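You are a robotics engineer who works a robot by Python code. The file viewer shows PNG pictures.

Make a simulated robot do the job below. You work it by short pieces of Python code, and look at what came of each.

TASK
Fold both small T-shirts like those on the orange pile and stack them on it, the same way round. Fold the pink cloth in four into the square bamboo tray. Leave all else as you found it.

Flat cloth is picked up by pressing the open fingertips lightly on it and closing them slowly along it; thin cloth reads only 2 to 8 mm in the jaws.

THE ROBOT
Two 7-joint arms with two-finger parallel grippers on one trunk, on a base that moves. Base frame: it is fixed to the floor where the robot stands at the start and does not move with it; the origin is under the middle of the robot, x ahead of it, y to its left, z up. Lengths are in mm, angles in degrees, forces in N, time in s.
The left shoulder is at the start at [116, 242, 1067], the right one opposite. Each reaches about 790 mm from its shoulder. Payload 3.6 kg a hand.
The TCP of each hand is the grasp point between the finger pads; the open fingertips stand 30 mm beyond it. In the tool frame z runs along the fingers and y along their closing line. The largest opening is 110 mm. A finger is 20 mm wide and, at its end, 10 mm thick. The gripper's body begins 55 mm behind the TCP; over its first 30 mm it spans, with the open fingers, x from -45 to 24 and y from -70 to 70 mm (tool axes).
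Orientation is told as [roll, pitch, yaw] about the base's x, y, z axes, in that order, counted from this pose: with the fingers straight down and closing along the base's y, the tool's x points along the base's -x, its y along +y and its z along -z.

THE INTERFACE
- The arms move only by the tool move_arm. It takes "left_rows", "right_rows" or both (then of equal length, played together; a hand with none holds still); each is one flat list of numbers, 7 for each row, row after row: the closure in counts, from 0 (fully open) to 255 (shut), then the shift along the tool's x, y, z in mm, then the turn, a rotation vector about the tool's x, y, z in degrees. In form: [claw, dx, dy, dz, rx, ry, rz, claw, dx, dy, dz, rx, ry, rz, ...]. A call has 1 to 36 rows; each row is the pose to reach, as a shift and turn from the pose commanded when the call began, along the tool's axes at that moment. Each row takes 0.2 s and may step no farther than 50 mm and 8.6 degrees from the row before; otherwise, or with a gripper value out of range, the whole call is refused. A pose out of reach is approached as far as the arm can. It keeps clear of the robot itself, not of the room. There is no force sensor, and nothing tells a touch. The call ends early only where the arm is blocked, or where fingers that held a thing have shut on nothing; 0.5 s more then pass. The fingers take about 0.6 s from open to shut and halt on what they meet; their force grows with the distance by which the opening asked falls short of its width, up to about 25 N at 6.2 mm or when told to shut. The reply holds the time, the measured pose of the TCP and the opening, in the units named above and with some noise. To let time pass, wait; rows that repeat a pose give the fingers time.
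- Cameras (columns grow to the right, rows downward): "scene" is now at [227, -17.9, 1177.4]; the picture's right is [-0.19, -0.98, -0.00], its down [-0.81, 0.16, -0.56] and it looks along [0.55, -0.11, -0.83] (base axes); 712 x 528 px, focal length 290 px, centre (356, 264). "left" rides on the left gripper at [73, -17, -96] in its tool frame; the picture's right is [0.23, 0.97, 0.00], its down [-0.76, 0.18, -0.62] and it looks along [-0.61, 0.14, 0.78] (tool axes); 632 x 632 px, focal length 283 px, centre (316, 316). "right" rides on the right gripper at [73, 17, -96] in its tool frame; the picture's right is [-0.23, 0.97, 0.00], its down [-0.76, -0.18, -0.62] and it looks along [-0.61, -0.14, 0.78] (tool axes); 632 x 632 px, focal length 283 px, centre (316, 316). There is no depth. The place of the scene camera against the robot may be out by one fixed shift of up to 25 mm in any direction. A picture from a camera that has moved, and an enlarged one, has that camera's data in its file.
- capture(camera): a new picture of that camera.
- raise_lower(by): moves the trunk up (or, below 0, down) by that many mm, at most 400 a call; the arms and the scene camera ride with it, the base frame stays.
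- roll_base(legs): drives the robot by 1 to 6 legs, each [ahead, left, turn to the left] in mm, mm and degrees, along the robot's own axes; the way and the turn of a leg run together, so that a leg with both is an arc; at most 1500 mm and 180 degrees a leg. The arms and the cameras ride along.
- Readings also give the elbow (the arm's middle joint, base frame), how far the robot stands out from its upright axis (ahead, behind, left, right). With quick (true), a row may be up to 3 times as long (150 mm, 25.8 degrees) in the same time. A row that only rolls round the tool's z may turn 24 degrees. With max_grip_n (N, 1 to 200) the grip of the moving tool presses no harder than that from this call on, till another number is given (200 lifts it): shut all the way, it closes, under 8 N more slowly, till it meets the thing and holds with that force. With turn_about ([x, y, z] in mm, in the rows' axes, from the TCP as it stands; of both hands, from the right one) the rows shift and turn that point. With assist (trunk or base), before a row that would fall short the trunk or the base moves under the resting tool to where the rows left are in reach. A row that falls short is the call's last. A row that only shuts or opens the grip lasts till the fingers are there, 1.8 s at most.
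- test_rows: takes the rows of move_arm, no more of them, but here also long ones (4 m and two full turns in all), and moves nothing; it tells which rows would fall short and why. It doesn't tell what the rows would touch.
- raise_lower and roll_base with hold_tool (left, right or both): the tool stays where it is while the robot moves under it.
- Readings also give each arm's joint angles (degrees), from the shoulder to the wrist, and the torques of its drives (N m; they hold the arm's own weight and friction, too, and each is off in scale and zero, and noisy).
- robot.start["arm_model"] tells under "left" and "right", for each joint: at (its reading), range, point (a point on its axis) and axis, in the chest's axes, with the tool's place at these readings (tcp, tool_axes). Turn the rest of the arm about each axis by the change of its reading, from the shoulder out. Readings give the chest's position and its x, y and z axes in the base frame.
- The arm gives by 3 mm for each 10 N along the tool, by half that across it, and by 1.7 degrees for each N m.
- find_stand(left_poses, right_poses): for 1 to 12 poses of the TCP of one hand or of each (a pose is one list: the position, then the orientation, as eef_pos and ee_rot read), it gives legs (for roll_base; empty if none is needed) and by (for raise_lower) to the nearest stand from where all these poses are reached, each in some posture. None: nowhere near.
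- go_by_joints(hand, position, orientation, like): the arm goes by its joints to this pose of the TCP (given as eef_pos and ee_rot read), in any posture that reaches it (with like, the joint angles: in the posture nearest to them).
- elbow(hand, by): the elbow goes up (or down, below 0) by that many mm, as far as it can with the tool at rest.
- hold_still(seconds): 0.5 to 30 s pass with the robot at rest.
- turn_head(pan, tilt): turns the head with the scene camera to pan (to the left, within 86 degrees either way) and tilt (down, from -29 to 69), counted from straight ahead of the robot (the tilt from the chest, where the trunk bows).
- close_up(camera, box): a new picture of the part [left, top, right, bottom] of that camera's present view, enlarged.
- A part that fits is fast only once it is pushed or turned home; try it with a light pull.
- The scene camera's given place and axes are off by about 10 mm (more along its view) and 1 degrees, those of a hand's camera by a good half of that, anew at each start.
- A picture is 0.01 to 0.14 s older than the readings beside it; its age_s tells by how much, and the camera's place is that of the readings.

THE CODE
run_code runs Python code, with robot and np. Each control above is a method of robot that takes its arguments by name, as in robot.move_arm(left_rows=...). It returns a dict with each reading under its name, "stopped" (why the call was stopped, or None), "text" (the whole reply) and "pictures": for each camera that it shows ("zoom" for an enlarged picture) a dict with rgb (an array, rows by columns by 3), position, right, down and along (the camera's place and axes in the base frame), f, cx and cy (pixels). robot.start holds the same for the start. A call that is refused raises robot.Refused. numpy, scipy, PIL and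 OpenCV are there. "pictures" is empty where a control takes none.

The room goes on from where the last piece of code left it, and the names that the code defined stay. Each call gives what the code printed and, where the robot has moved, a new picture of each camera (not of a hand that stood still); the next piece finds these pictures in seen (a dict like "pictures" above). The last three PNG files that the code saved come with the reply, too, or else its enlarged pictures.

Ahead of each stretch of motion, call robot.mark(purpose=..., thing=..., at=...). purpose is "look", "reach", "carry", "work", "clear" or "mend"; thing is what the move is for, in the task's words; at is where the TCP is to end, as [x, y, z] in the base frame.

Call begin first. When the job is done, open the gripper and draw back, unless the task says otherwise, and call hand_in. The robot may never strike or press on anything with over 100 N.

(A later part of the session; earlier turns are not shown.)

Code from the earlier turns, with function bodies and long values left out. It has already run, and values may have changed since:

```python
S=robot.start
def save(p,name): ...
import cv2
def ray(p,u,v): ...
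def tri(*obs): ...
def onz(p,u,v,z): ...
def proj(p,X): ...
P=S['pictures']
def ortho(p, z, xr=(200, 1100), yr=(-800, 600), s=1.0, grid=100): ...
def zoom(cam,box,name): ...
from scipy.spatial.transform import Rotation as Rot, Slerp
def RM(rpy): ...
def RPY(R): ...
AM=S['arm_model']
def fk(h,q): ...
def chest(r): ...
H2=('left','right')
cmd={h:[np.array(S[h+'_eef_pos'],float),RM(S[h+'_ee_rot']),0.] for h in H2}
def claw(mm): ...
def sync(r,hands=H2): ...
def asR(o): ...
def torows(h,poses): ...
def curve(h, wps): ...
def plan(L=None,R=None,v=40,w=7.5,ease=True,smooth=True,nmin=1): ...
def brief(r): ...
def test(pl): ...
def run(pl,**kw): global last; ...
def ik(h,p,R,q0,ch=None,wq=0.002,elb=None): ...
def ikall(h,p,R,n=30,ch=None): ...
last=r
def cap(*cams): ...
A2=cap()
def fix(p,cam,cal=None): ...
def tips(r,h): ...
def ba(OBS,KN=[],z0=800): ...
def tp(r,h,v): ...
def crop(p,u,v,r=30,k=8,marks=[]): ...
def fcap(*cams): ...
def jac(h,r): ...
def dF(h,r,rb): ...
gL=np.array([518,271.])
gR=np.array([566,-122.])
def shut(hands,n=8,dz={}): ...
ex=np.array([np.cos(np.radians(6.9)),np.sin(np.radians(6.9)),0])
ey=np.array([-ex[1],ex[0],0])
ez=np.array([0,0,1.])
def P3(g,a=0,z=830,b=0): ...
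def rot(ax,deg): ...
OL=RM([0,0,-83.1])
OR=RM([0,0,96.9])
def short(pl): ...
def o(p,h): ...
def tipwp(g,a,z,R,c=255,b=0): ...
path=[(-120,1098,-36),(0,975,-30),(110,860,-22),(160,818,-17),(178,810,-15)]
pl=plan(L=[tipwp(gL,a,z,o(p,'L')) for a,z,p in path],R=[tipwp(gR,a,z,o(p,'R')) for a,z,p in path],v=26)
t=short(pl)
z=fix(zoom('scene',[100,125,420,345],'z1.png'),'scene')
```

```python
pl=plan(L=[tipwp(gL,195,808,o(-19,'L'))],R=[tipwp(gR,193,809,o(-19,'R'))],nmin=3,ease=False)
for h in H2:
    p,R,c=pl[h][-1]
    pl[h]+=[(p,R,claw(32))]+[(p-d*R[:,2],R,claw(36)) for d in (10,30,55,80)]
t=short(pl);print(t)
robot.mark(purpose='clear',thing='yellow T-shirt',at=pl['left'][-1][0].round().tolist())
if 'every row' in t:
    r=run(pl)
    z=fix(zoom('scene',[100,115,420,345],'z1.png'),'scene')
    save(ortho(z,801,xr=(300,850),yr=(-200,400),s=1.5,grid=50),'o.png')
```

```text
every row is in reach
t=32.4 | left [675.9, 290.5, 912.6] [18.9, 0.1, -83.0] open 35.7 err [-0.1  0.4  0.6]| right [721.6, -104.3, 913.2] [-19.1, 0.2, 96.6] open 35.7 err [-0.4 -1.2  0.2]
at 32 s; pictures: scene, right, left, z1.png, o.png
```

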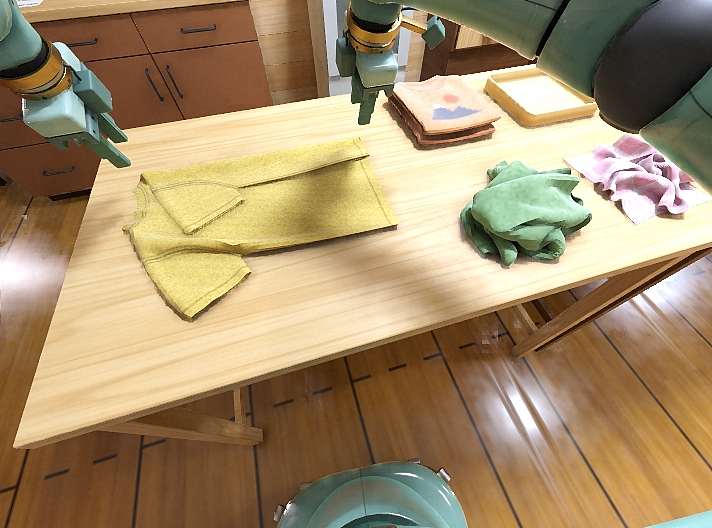

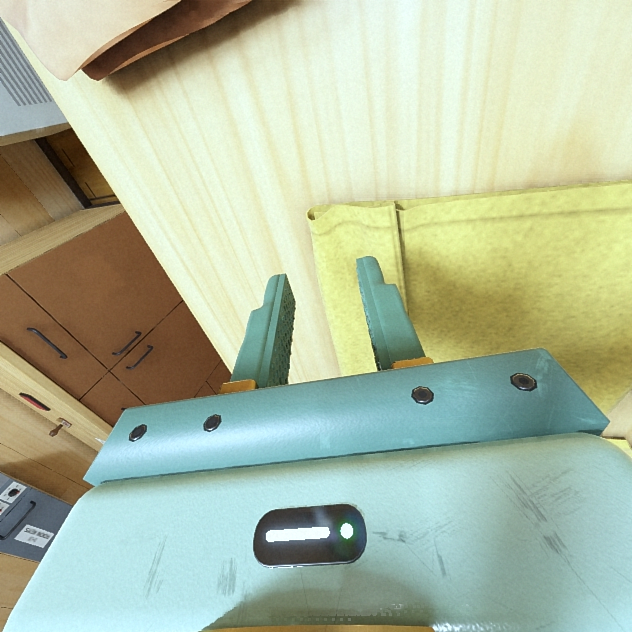

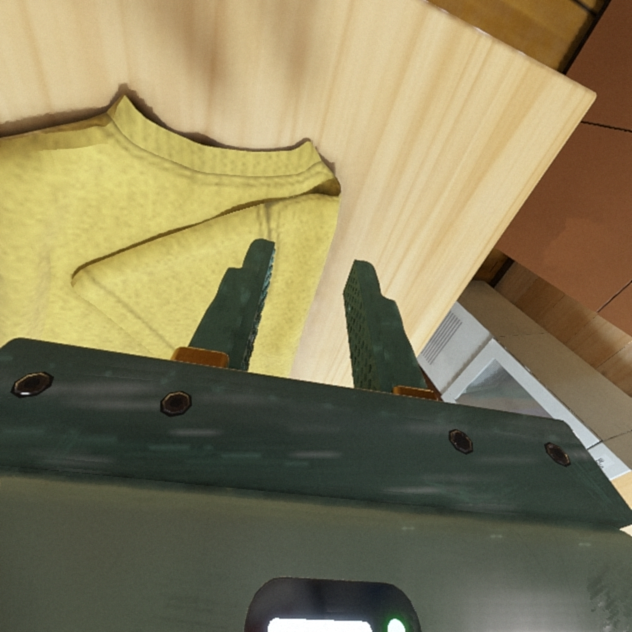

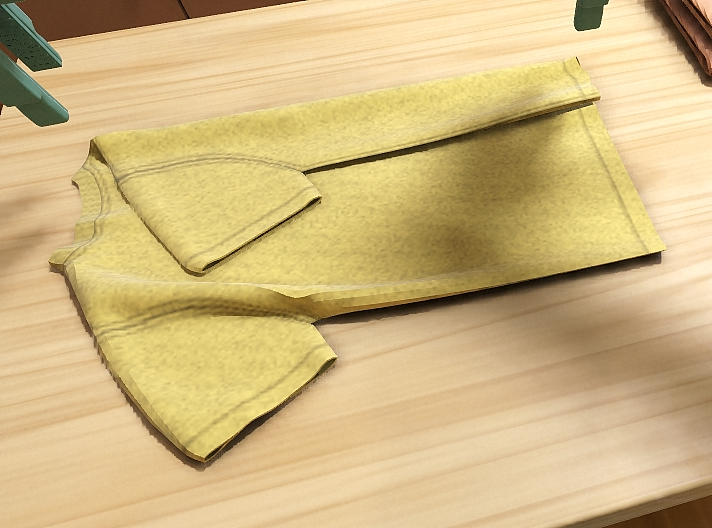

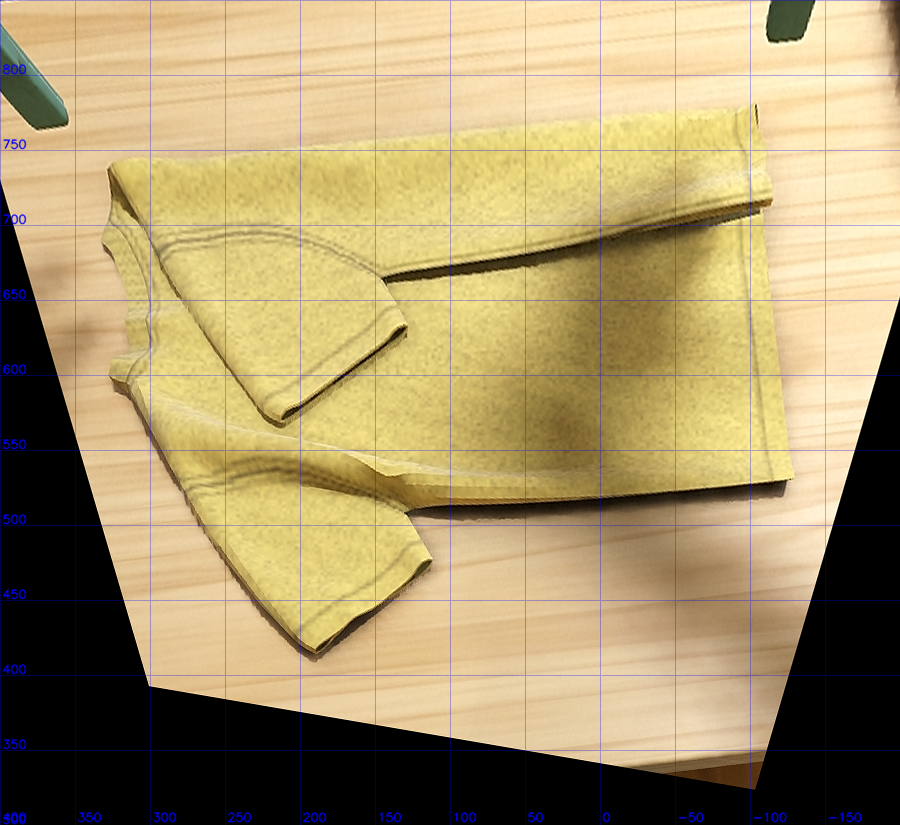

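```python
def foot(hs=H2,z=799,pics=None,k=2):
    B=pics or fcap(*hs)
    for h in hs:
        im=B[h]['rgb'].copy();R=RM(last[h+'_ee_rot'])
        for s in(1,-1):
            q=[]
            for x,y in((10,0),(-10,0),(-10,10),(10,10)):
                X=tp(last,h,[x,s*(last[h+'_opening']/2+y),30]);X[2]=z;q.append(proj(B[h],X))
            cv2.polylines(im,[np.round(q).astype(np.int32)],True,(255,0,0),1)
        save(cv2.resize(im[60:400,100:530],None,fx=k,fy=k,interpolation=cv2.INTER_CUBIC),f'z_{h}.png')
    return B
gL=np.array([436,193.]);gR=np.array([540,-111.])
robot.mark(purpose='reach',thing='yellow T-shirt',at=[436,193,828])
pl=plan(L=[([480,210,905],o(-3,'L'),claw(46)),([*gL,865],OL,claw(46))],R=[([580,-108,900],o(-3,'R'),claw(44)),([*gR,865],OR,claw(44))],v=38)
t=short(pl);print(t)
if 'every row' in t: rb=run(pl);B=foot()
```

```text
every row is in reach
t=34.8 | left [435.0, 193.6, 865.6] [0.0, 0.2, -83.1] open 44.5 err [-1.   0.6  0.6]| right [539.0, -111.7, 865.2] [0.2, 0.2, 96.6] open 44.8 err [-1.  -0.7  0.2]
at 35 s; pictures: scene, right, left, z_left.png, z_right.png
```

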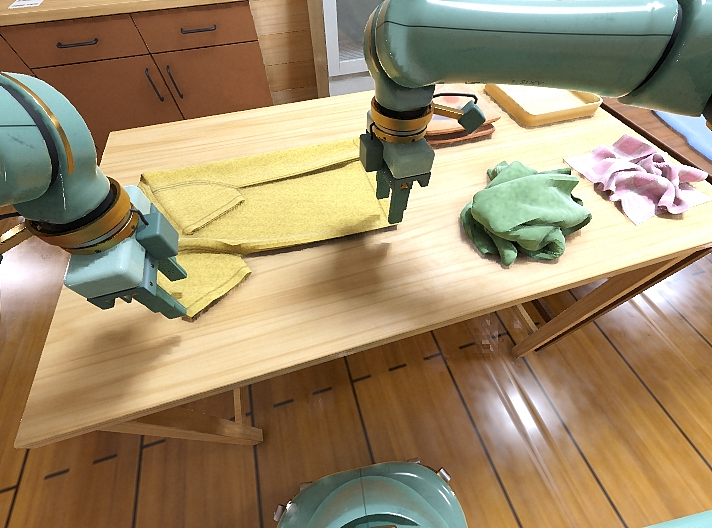

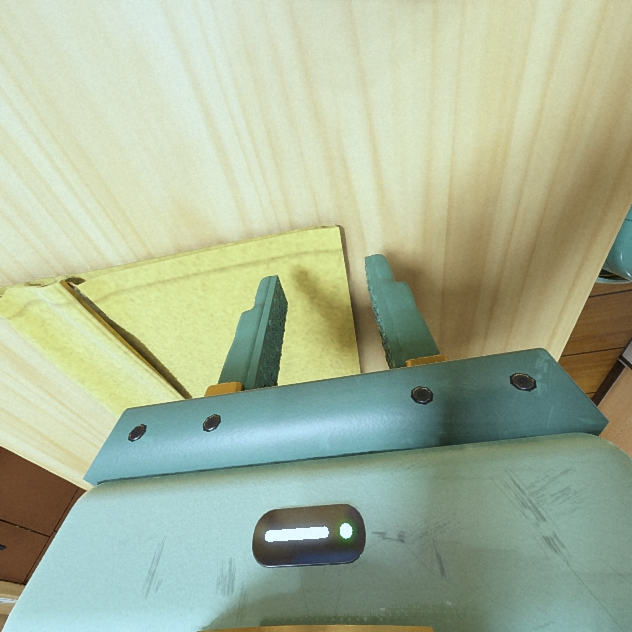

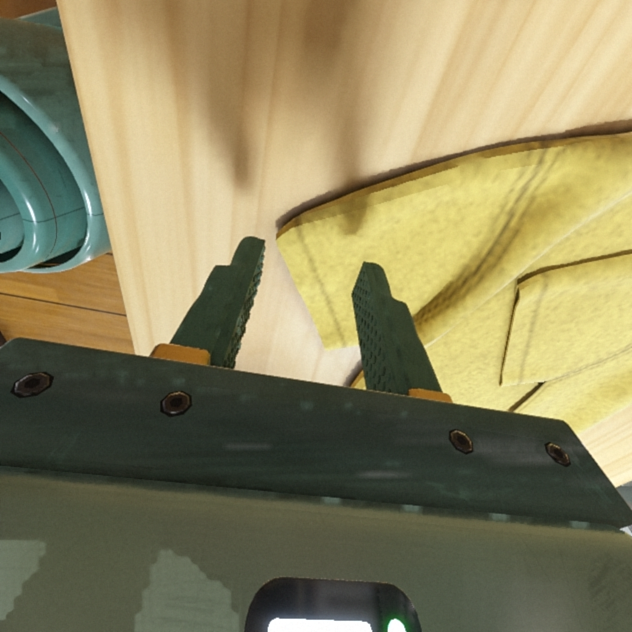

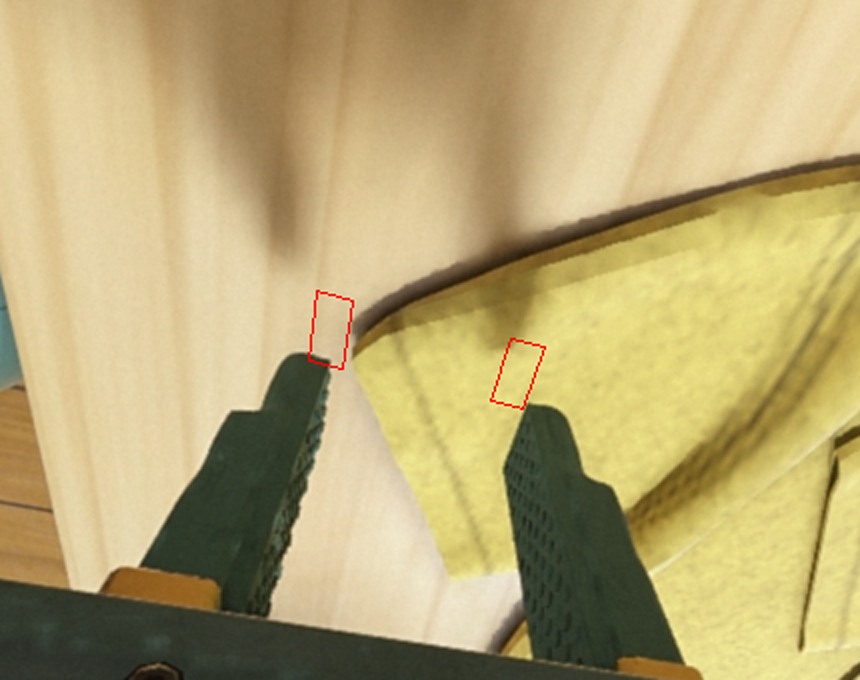

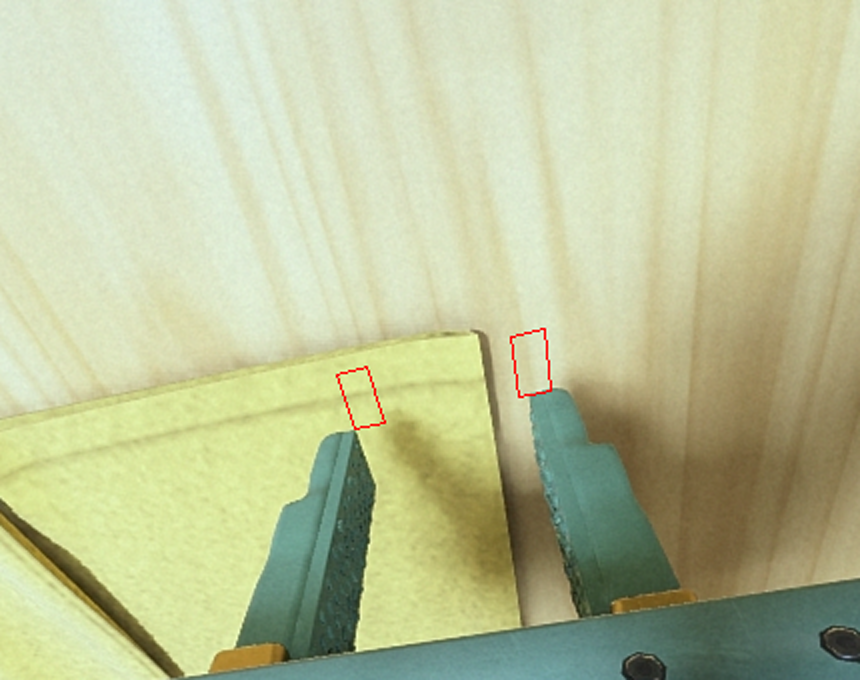

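```python
gL=np.array([436,190.]);gR=np.array([543,-111.])
pl=plan(L=[([*gL,826.5],OL,None)],R=[([*gR,828],OR,None)],v=14)
r=run(pl)
pl=plan(L=[(P3(gL,5,826.5),None,255)],R=[(P3(gR,17,828),None,255)],nmin=8,ease=False)
r=run(pl)
zoom('right',[250,200,400,350],'z1.png');zoom('left',[240,180,390,330],'z2.png')
```

```text
t=35.9 | left [435.6, 190.4, 829.6] [0.3, 0.2, -83.1] open 44.8 err [-0.4  0.4  3.1]| right [541.6, -112.2, 831.4] [-0.1, 0.2, 96.6] open 44.5 err [-1.4 -1.2  3.4] 
t=37.8 | left [439.9, 190.4, 829.9] [0.1, 0.3, -83.0] open 4.9 err [-1.1 -0.2  3.4]| right [558.4, -109.3, 831.3] [-0.1, 0.3, 96.5] open 4.6 err [-1.5 -0.3  3.3]
at 38 s; pictures: scene, right, left, z1.png, z2.png
```

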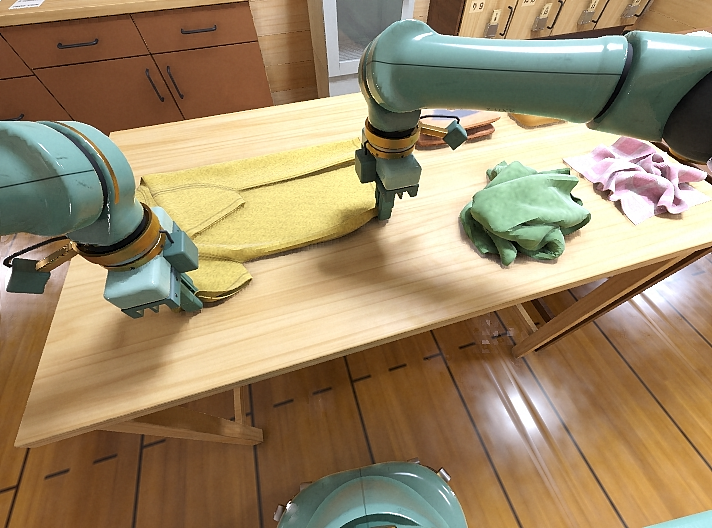

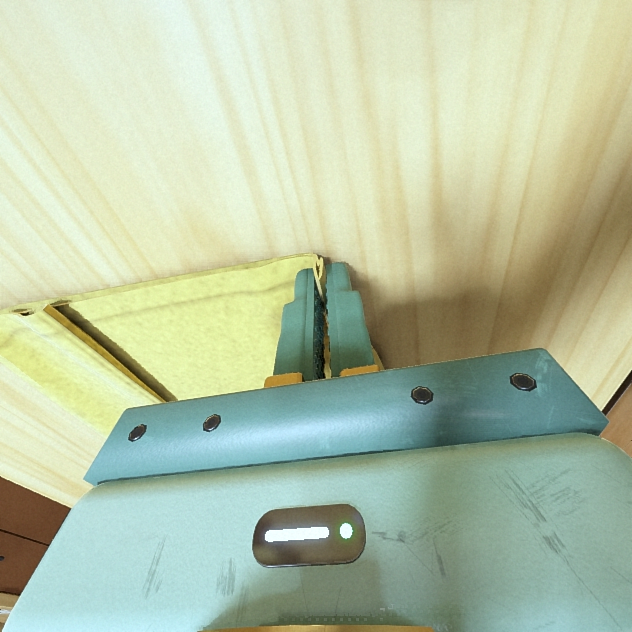

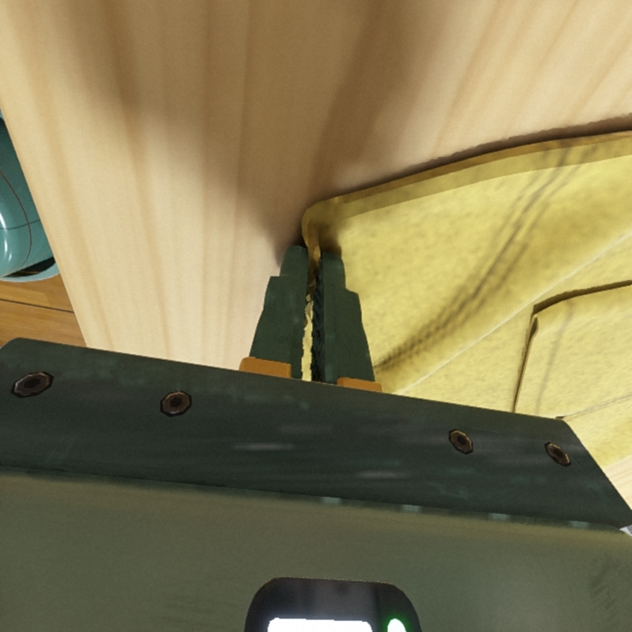

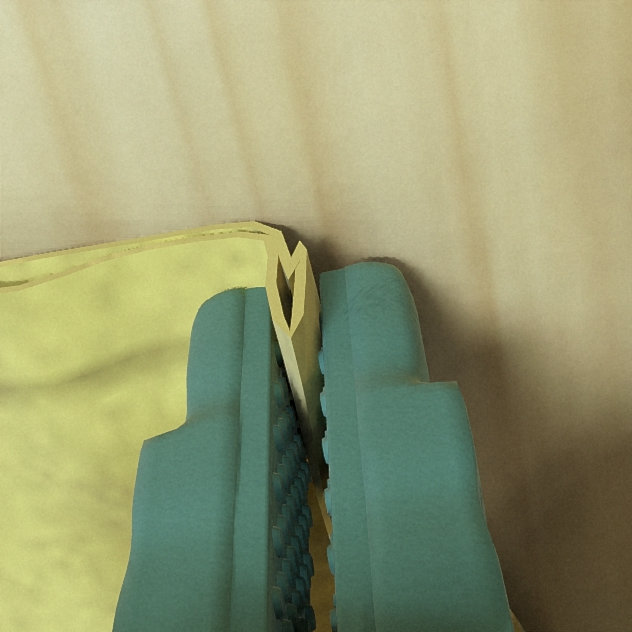

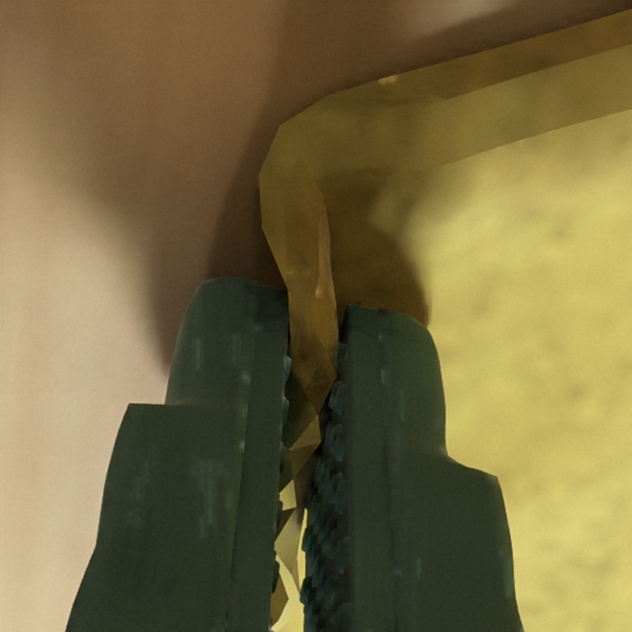

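```python
def arc(h,d,hgt,zend,n,Rend=None,pw=1.0):
    p0,Ra,_=cmd[h];t0=p0+30*Ra[:,2];t0[2]=max(t0[2],800);Rend=Ra if Rend is None else Rend
    sl=Slerp([0,1],Rot.from_matrix([Ra,Rend]));out=[]
    sp=np.ones(n);sp[0]=sp[-1]=.6;u=np.cumsum(sp)/sp.sum()
    for t in u:
        t=min(t,1);th=np.pi*t;f=(1-np.cos(th))/2*.75+.25*t;R=sl(f).as_matrix()
        tip=t0+np.array(d)*f;tip[2]=t0[2]+(zend-t0[2])*f+hgt*np.sin(th)**pw if t<1 else zend
        out.append((tip-30*R[:,2],R,255))
    return out
pl={'left':arc('left',243*ex,95,816,16,o(-5,'L')),'right':arc('right',68*ex,32,810,16,o(5,'R'))}
t=short(pl);print(t)
robot.mark(purpose='work',thing='yellow T-shirt',at=pl['left'][-1][0].round().tolist())
if 'every row' in t:
    r=run(pl)
    z=fix(zoom('scene',[100,115,420,345],'z1.png'),'scene')
    save(ortho(z,805,xr=(400,850),yr=(-200,400),s=1.5,grid=50),'o.png')
```

```text
every row is in reach
t=41.7 | left [678.7, 219.5, 846.7] [5.1, -0.1, -83.2] open 3.0 err [-0.9  0.   0.8]| right [629.3, -101.3, 840.1] [5.3, 0.3, 96.6] open 3.0 err [-0.7 -0.8  0.2]
at 42 s; pictures: scene, right, left, z1.png, o.png
```

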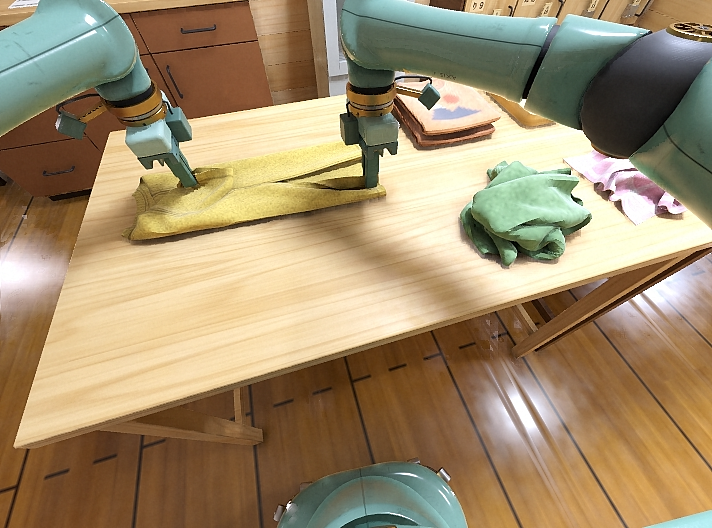

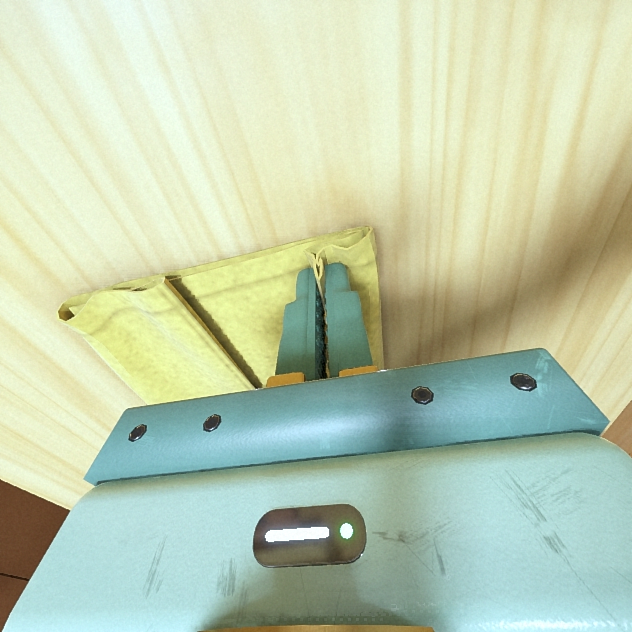

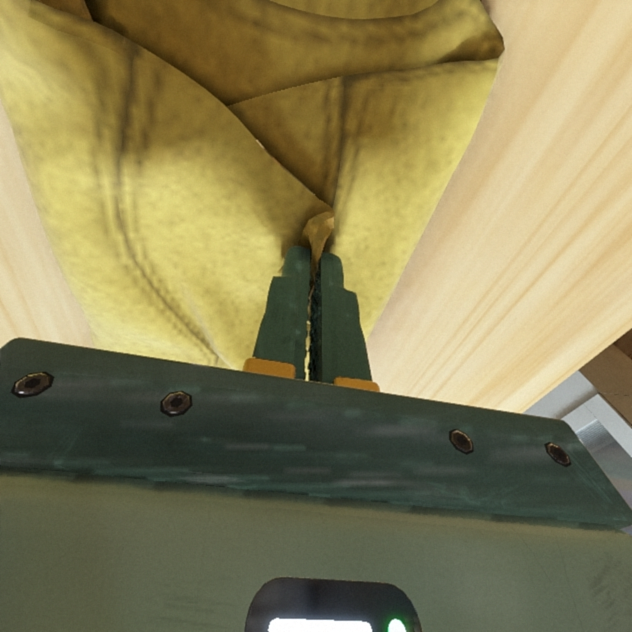

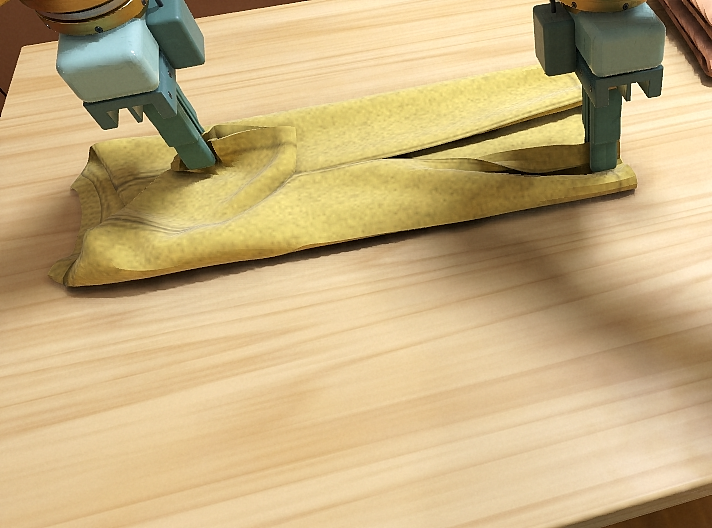

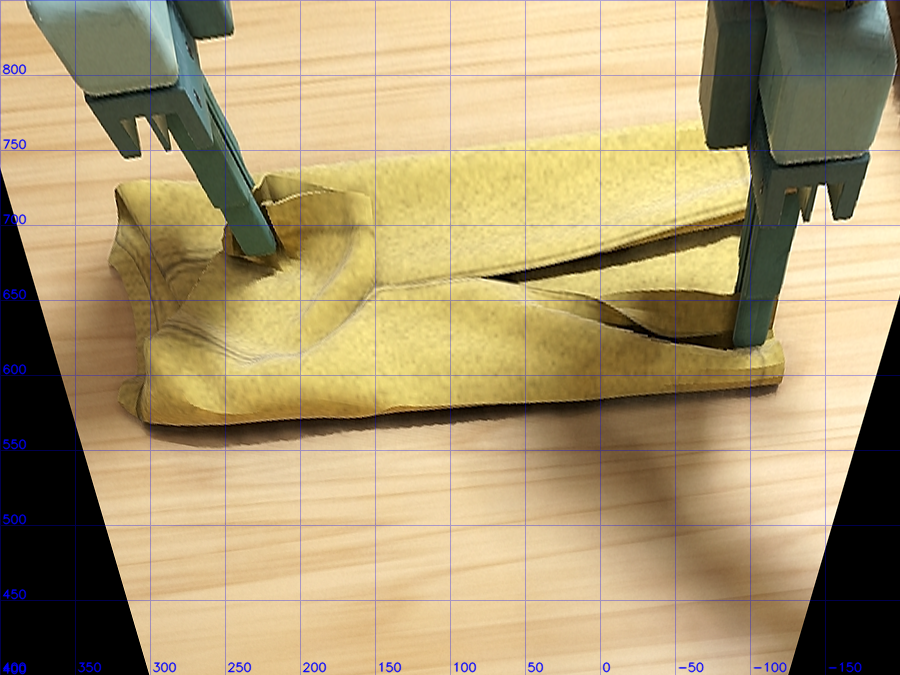

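```python
pl={}
for h,b in(('left',-8),('right',0)):
    p,R,c=cmd[h];p=p+b*ex
    pl[h]=[(p,R,255),(p+2*ez+6*ex,R,claw(16)),(p+5*ez+14*ex,R,claw(34)),(p+18*ez+20*ex,R,claw(36)),(p+45*ez+22*ex,R,claw(36)),(p+75*ez+18*ex,R,claw(36))]
t=short(pl);print(t)
robot.mark(purpose='clear',thing='yellow T-shirt',at=pl['left'][-1][0].round().tolist())
if 'every row' in t:
    r=run(pl)
    z=fix(zoom('scene',[100,95,420,305],'z1.png'),'scene')
    save(ortho(z,808,xr=(400,850),yr=(-200,400),s=1.5,grid=50),'o.png')
```

```text
every row is in reach
t=43.9 | left [689.5, 221.5, 922.3] [5.2, -0.1, -83.1] open 34.6 err [-0.   0.8  1.4]| right [647.4, -99.1, 915.4] [5.0, 0.3, 96.6] open 34.2 err [-0.4 -0.8  0.5]
at 44 s; pictures: scene, right, left, z1.png, o.png
```

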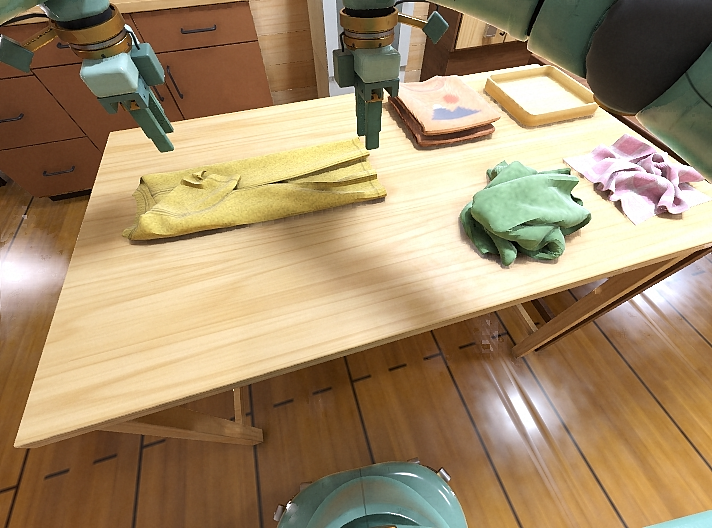

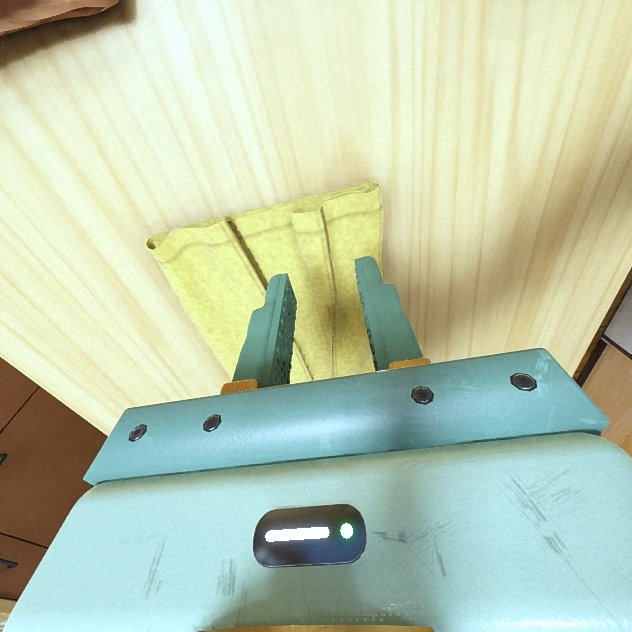

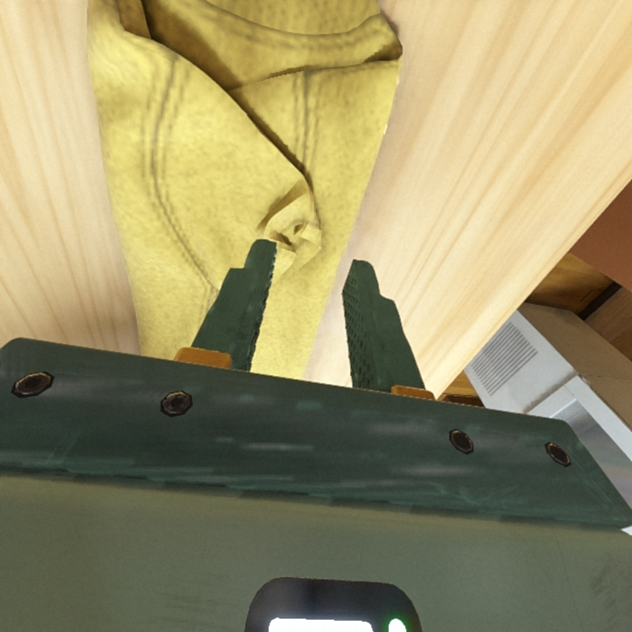

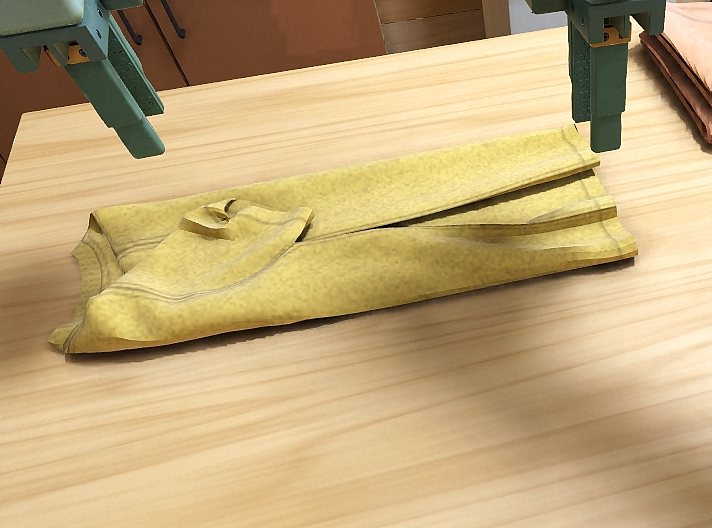

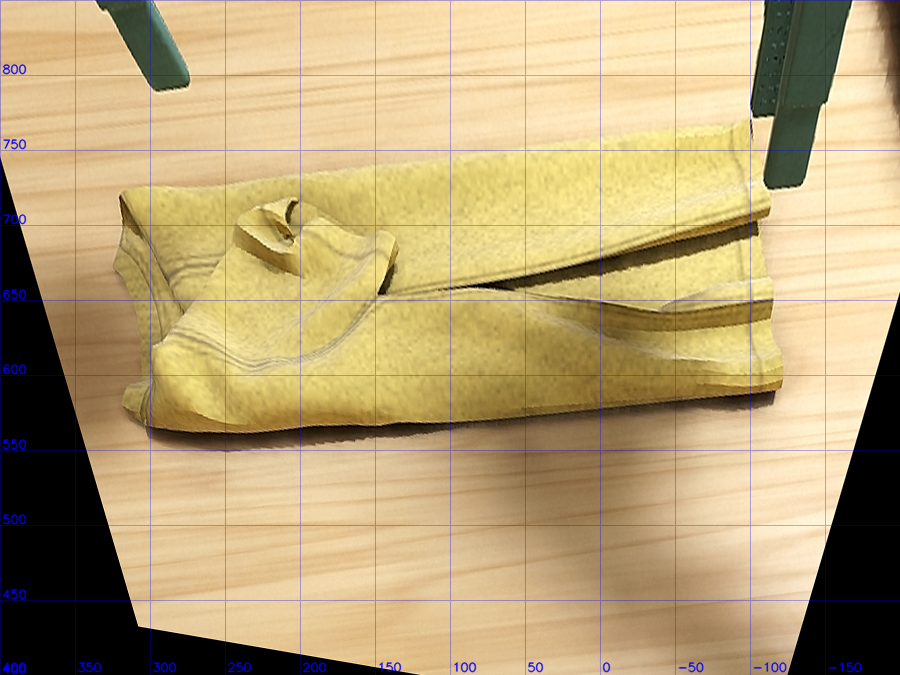

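```python
sc=fix(A2['scene'],'scene')
for nm,u,v in(('left foot',258,443),('left foot b',262,430),('right foot',516,358),('base front',390,462)):
    print(nm,[onz(sc,u,v,z).round().tolist() for z in(0,200,300)])
l0=fix(P['left'],'left');r0=fix(P['right'],'right')
print(tri((sc,516,356),(r0,274,177)),tri((sc,516,356),(l0,126,100)),tri((l0,126,100),(r0,274,177)))
print(tri((sc,262,435),(r0,573,62)),tri((l0,420,143),(r0,573,62)))
print(onz(l0,420,143,0),onz(l0,126,100,0),onz(r0,573,62,0),onz(r0,274,177,0))
zoom('scene',[60,340,320,528],'z1.png');zoom('scene',[460,240,712,420],'z2.png')
save(ortho(sc,0,xr=(-200,1200),yr=(-1000,800),s=.5,grid=200),'o.png')
```

```text
left foot [[311.0, 331.0, 0.0], [297.0, 273.0, 200.0], [290.0, 244.0, 300.0]]
left foot b [[349.0, 317.0, 0.0], [328.0, 262.0, 200.0], [317.0, 234.0, 300.0]]
right foot [[433.0, -674.0, 0.0], [397.0, -561.0, 200.0], [380.0, -504.0, 300.0]]
base front [[183.0, -105.0, 0.0], [191.0, -89.0, 200.0], [195.0, -80.0, 300.0]]
(array([ 450.8, -679.7,    0.1]), [10.7, 10.7]) (array([ 458.4, -707.2,  -61.5]), [9.3, 9.3]) (array([ 464.4, -685.5,  -30.5]), [3.4, 3.4])
(array([344.2, 318.3,  -4.6]), [10.6, 10.6]) (array([349. , 311.3,   7.1]), [4.7, 4.7])
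[344.67238666 314.2495212    0.        ] [ 456.3005785  -668.54643063    0.        ] [354.38598872 315.42888279   0.        ] [ 461.74710863 -680.48645205    0.        ]
at 44 s; pictures: z1.png, z2.png, o.png
```

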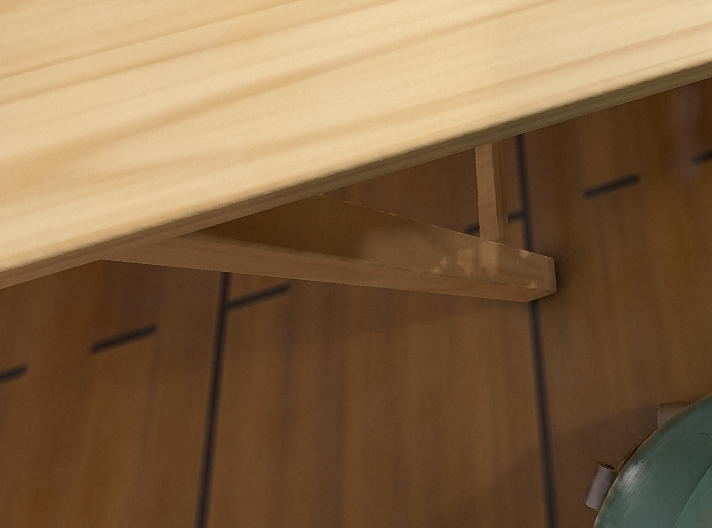

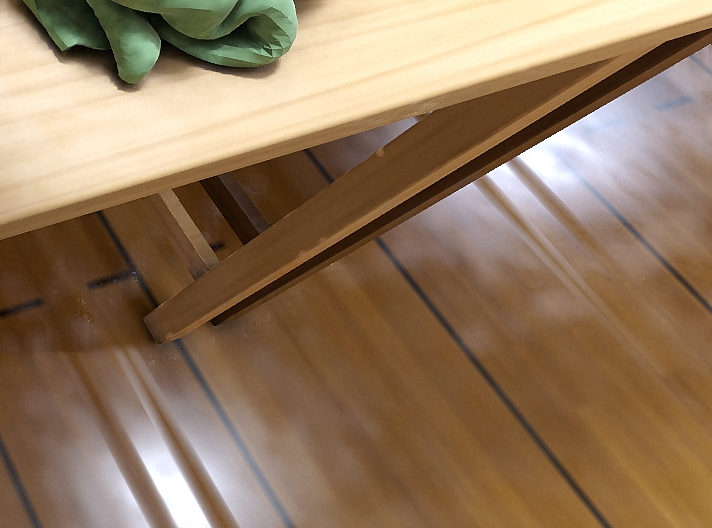

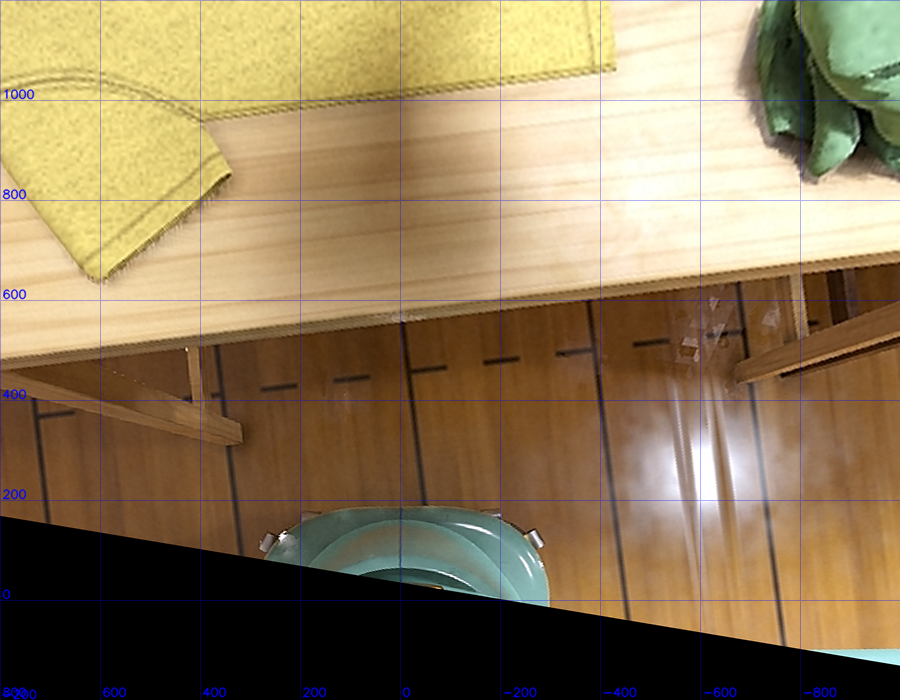

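```python
CH0=(np.array([97.,0,1072.4]),np.array(S['chest axes']).T)
def chest_at(x,y,hd,ch0=None):
    c,C=ch0 or CH0;Rz=rot(ez,hd);return Rz@(c-[2,0,0])+[x,y,0],Rz@C
def wrist_d(h,p,R,ch):
    c,C=ch;sh=c+C@np.array(AM[h]['point'][1]);return np.linalg.norm(np.array(p)-190*asR(R)[:,2]-sh)
def legclear(x,y,hd):
    pts=np.array([[195,0],[195,120],[175,190],[140,255],[90,275],[0,260]],float);pts=np.r_[pts,pts*[1,-1]]
    W=pts@rot(ez,hd)[:2,:2].T+[x,y]
    return min(np.linalg.norm(W-l,axis=1).min() for l in([315,315],[315,345],[350,315],[435,-665],[470,-665],[435,-700]))
es=np.array([np.cos(np.radians(4.7)),np.sin(np.radians(4.7)),0]);et=np.array([-es[1],es[0],0])
near=[np.array([612,-100,830.]),np.array([583,275,850.])];far=[np.array([748,-88,830.]),np.array([712,287,850.])]
res=[]
for x in(100,130,150):
 for y in(-50,0,40,80,120):
  for hd in(-30,-20,-10,0,10,20,30):
    if (333-.112*y-x)<180 or legclear(x,y,hd)<45: continue
    ch=chest_at(x,y,hd)
    for asg in('Lfar','Rfar'):
        hf,hn=('left','right') if asg=='Lfar' else('right','left')
        Rp=rot(et,-25)@RM([0,0,4.7]);Rn=rot(et,-25)@RM([0,0,4.7])
        d=[wrist_d(hf,p,Rp,ch) for p in far]+[wrist_d(hn,p,Rn,ch) for p in near]
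        res.append((round(max(d)),x,y,hd,asg,np.round(d).tolist(),round(legclear(x,y,hd))))
for a in sorted(res)[:15]: print(a)
```

```text
(551, 150, -50, 30, 'Rfar', [324.0, 551.0, 522.0, 382.0], 157)
(554, 150, 0, 20, 'Rfar', [348.0, 554.0, 521.0, 332.0], 101)
(554, 150, 0, 30, 'Rfar', [311.0, 508.0, 554.0, 378.0], 125)
(559, 130, 80, 10, 'Rfar', [392.0, 546.0, 559.0, 314.0], 49)
(561, 130, -50, 30, 'Rfar', [343.0, 561.0, 537.0, 401.0], 171)
(563, 130, 40, 20, 'Rfar', [359.0, 532.0, 563.0, 354.0], 93)
(565, 130, 0, 20, 'Rfar', [367.0, 565.0, 535.0, 352.0], 115)
(565, 150, 0, 0, 'Lfar', [530.0, 373.0, 307.0, 565.0], 65)
(569, 130, 0, 30, 'Rfar', [330.0, 519.0, 569.0, 398.0], 137)
(571, 130, 40, 0, 'Lfar', [571.0, 391.0, 310.0, 539.0], 49)
(574, 130, 0, 0, 'Lfar', [545.0, 393.0, 325.0, 574.0], 75)
(574, 130, 40, -10, 'Lfar', [526.0, 352.0, 356.0, 574.0], 48)
(574, 150, -50, 10, 'Lfar', [544.0, 421.0, 287.0, 574.0], 115)
(574, 150, 0, 10, 'Lfar', [574.0, 415.0, 262.0, 528.0], 82)
(577, 100, -50, 30, 'Rfar', [371.0, 577.0, 561.0, 431.0], 195)
at 44 s; pictures: none, as the robot has not moved
```

```python
def roll(legs,**kw):
    global last
    r=robot.roll_base(legs=legs,**kw);last=r;sync(r);brief(r);print(r['robot x, y, heading'],r['chest position'],r['stands out']);return r
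robot.mark(purpose='reach',thing='yellow T-shirt',at=[748,-88,830])
r=roll([[138,0,0]])
r=robot.turn_head(pan=0,tilt=55);last=r
F=fcap('scene')
save(ortho(F['scene'],798,xr=(300,1050),yr=(-760,440),s=1,grid=50),'o.png')
```

```text
t=46.9 | left [825.5, 221.5, 921.5] [5.1, -0.1, -83.1] open 34.6 err [0. 0. 0.]| right [783.8, -99.0, 914.3] [5.1, 0.3, 96.6] open 34.2 err [0. 0. 0.] 
[136.7, 0.7, -0.1] [233.9, 0.3, 1072.3] [740.0, 280.0, 410.0, 330.0]
at 48 s; pictures: scene, right, left, o.png
```

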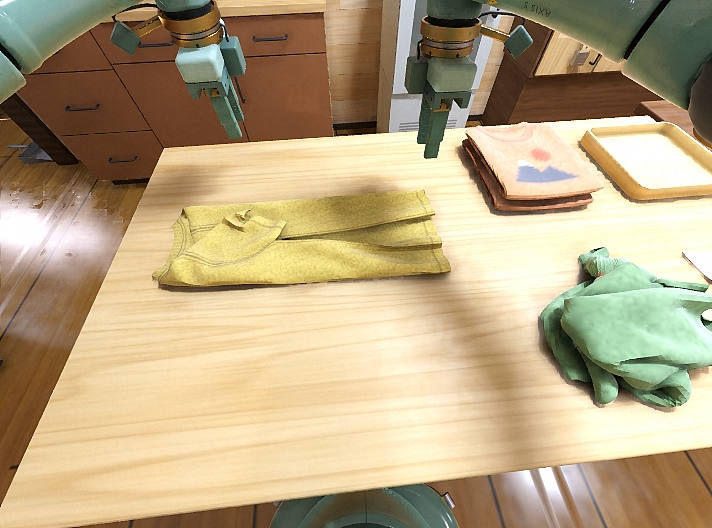

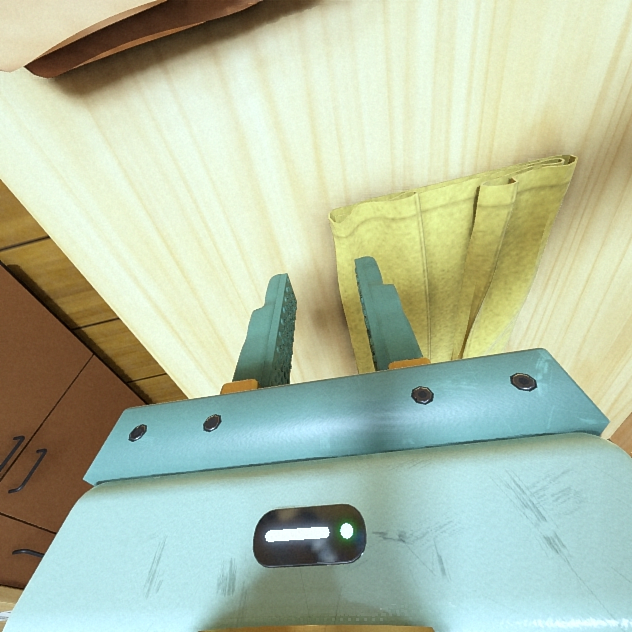

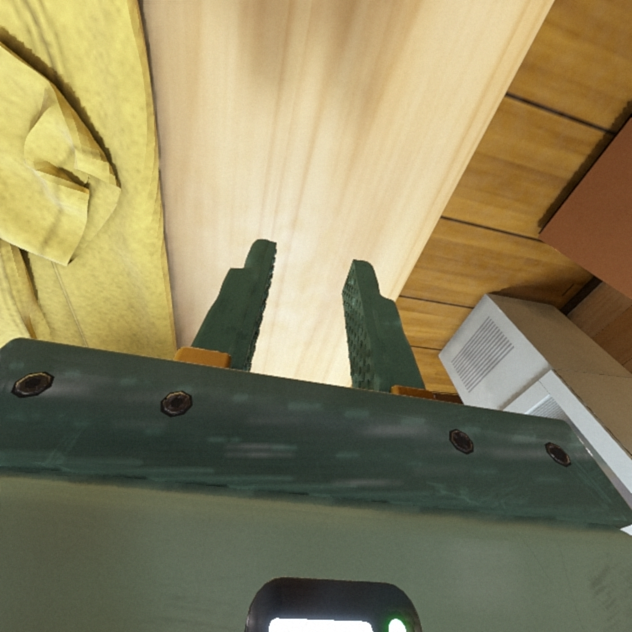

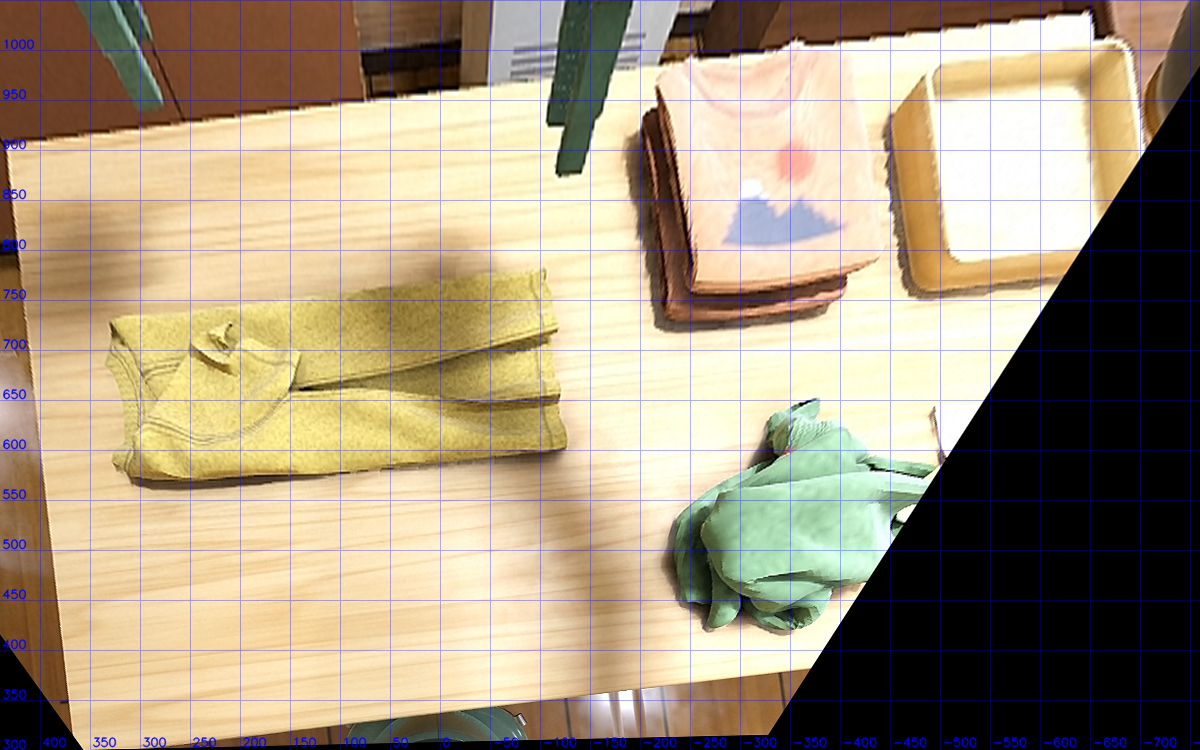

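```python
import copy
def chain(*steps):
    # plan several steps one after the other without moving; returns joined plan
    sv=copy.deepcopy(cmd);out={h:[] for h in H2};parts=[]
    for f in steps:
        pl=f();parts.append(pl);n=len(next(iter(pl.values())))
        for h in H2:
            out[h]+=pl.get(h,[tuple(cmd[h])]*n);cmd[h]=list(out[h][-1])
    for h in H2: cmd[h]=sv[h]
    return out,parts
def tw(p,R,c=None): return (np.array(p,float)-30*R[:,2],R,c)
def segd(a,b,c,d):
    t=np.linspace(0,1,15)[:,None];A=a+(b-a)*t;B_=c+(d-c)*t
    return np.linalg.norm(A[:,None]-B_[None],axis=2).min()
for pf,pn in((-22,-25),(-15,-25),(-20,-35)):
    RF=rot(ey,pf)@RM([0,0,187]);RN=rot(ey,pn)@RM([0,0,7])
    al,parts=chain(lambda:plan(L=[tw([760,40,900],rot(ey,pf*.7)@RM([0,0,215]),claw(46)),tw([749,-88,845],RF,claw(46))],R=[tw([640,-104,880],rot(ey,pn*.7)@RM([0,0,35]),claw(46)),tw([616,-104,845],RN,claw(46))]),
      lambda:plan(L=[tw([749,-88,800],RF)],R=[tw([616,-104,800],RN)]),
      lambda:{'left':arc('left',[-40,360,0],140,825,16),'right':arc('right',[-28,360,0],140,825,16)})
    print(pf,pn,len(al['left']),short(al))
```

```text
-22 -25 32 right hand would fall short: row 29, 30, 31, 32 (row 29: joint 2 at its end (1 is at the shoulder); short by 17.0 mm and 0.0 degrees; no clear posture reaches the last pose from here; it does with the base 71.0 mm ahead and 71.0 to the left; it does with the tool turned by [13.0, 2.0, 6.0] degrees about the base axes
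-15 -25 32 right hand would fall short: row 29, 30, 31, 32 (row 29: joint 2 at its end (1 is at the shoulder); short by 17.0 mm and 0.0 degrees; no clear posture reaches the last pose from here; it does with the base 71.0 mm ahead and 71.0 to the left; it does with the tool turned by [13.0, 2.0, 6.0] degrees about the base axes
-20 -35 33 right hand would fall short: row 30, 31, 32, 33 (row 30: joint 2 at its end (1 is at the shoulder); short by 19.0 mm and 0.0 degrees; no clear posture reaches the last pose from here; it does with the base 71.0 mm ahead and 71.0 to the left; it does with the tool turned by [12.0, 2.0, 9.0] degrees about the base axes
at 48 s; pictures: scene
```

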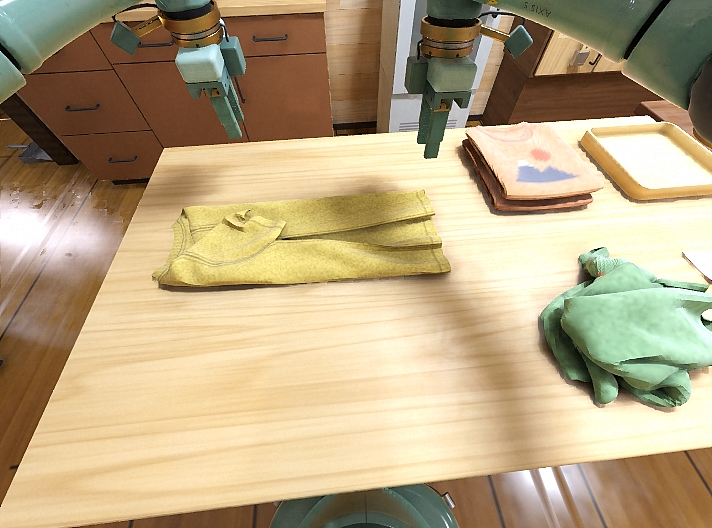

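```python
RF=rot(ey,-18)@RM([0,0,187]);RN=rot(ey,-22)@RM([0,0,7])
for rn,rf in((15,5),(25,10),(32,15),(40,20)):
    al,parts=chain(lambda:plan(L=[tw([760,40,900],rot(ey,-12)@RM([0,0,215]),claw(46)),tw([749,-88,845],RF,claw(46))],R=[tw([640,-104,880],rot(ey,-15)@RM([0,0,35]),claw(46)),tw([616,-104,845],RN,claw(46))]),
      lambda:plan(L=[tw([749,-88,800],RF)],R=[tw([616,-104,800],RN)]),
      lambda:{'left':arc('left',[-38,358,0],140,825,16,rot(ex,rf)@RF),'right':arc('right',[-30,358,0],140,825,16,rot(ex,rn)@RN)})
    print(rn,rf,al['right'][-1][1][:,2].round(2),short(al))
    ch=chest(last);c,C=ch
    for i in (parts[0]['left'].__len__()+1,-8,-1):
        g={}
        for h,q0 in(('left',[100,10,-85,60,110,-100,60]),('right',[100,0,-85,70,120,-100,-80])):
            q,e,m,el=ik(h,*al[h][i][:2],q0);g[h]=(fk(h,q)[2]@C.T+c,q,e,al[h][i][0])
        a,b=g['left'],g['right']
        print('  ',i,'forearms',segd(a[0][3],a[0][5],b[0][3],b[0][5]).round(),'hands',segd(a[0][5],a[3],b[0][5],b[3]).round(),a[1].round(),b[1].round(),round(a[2]),round(b[2]))
```

```text
15 5 [ 0.34  0.28 -0.9 ] every row is in reach
   15 forearms 140.0 hands 129.0 [  97.   -9.  -89.   60.   95. -101.  -71.] [ 110.   34. -108.  128.   87.  -91.  120.] 0 0
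   -8 forearms 143.0 hands 125.0 [ 100.   25.  -66.   97.  124. -143.  -53.] [ 142.   -1. -106.  104.  119.  -71.  118.] 0 0
   -1 forearms 138.0 hands 122.0 [  92.   52.  -79.  109.   99. -108.  -83.] [ 93. -22. -88.  77.  84. -97. 125.] 0 0
25 10 [ 0.32  0.43 -0.84] every row is in reach
   15 forearms 140.0 hands 129.0 [  97.   -9.  -89.   60.   95. -101.  -71.] [ 110.   34. -108.  128.   87.  -91.  120.] 0 0
   -8 forearms 147.0 hands 125.0 [ 103.   24.  -70.   96.  126. -143.  -53.] [ 140.    3. -106.  107.  113.  -66.  120.] 0 0
   -1 forearms 149.0 hands 122.0 [  93.   49.  -81.  109.  100. -115.  -79.] [ 93. -15. -90.  85.  77. -84. 126.] 0 0
32 15 [ 0.31  0.53 -0.79] every row is in reach
   15 forearms 140.0 hands 129.0 [  97.   -9.  -89.   60.   95. -101.  -71.] [ 110.   34. -108.  128.   87.  -91.  120.] 0 0
   -8 forearms 148.0 hands 125.0 [ 106.   23.  -74.   95.  127. -143.  -53.] [132.   7. -99. 110. 107. -71. 124.] 0 0
   -1 forearms 153.0 hands 123.0 [  94.   46.  -83.  108.  101. -121.  -75.] [ 102.  -12. -100.   90.   74.  -65.  132.] 0 0
40 20 [ 0.3   0.64 -0.71] every row is in reach
   15 forearms 140.0 hands 129.0 [  97.   -9.  -89.   60.   95. -101.  -71.] [ 110.   34. -108.  128.   87.  -91.  120.] 0 0
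   -8 forearms 150.0 hands 125.0 [ 108.   22.  -76.   93.  129. -144.  -52.] [127.  10. -96. 112. 102. -71. 126.] 0 0
   -1 forearms 158.0 hands 123.0 [  95.   43.  -84.  107.  103. -128.  -70.] [ 92.  -7. -93.  94.  63. -64. 130.] 0 0
at 48 s; pictures: scene
```

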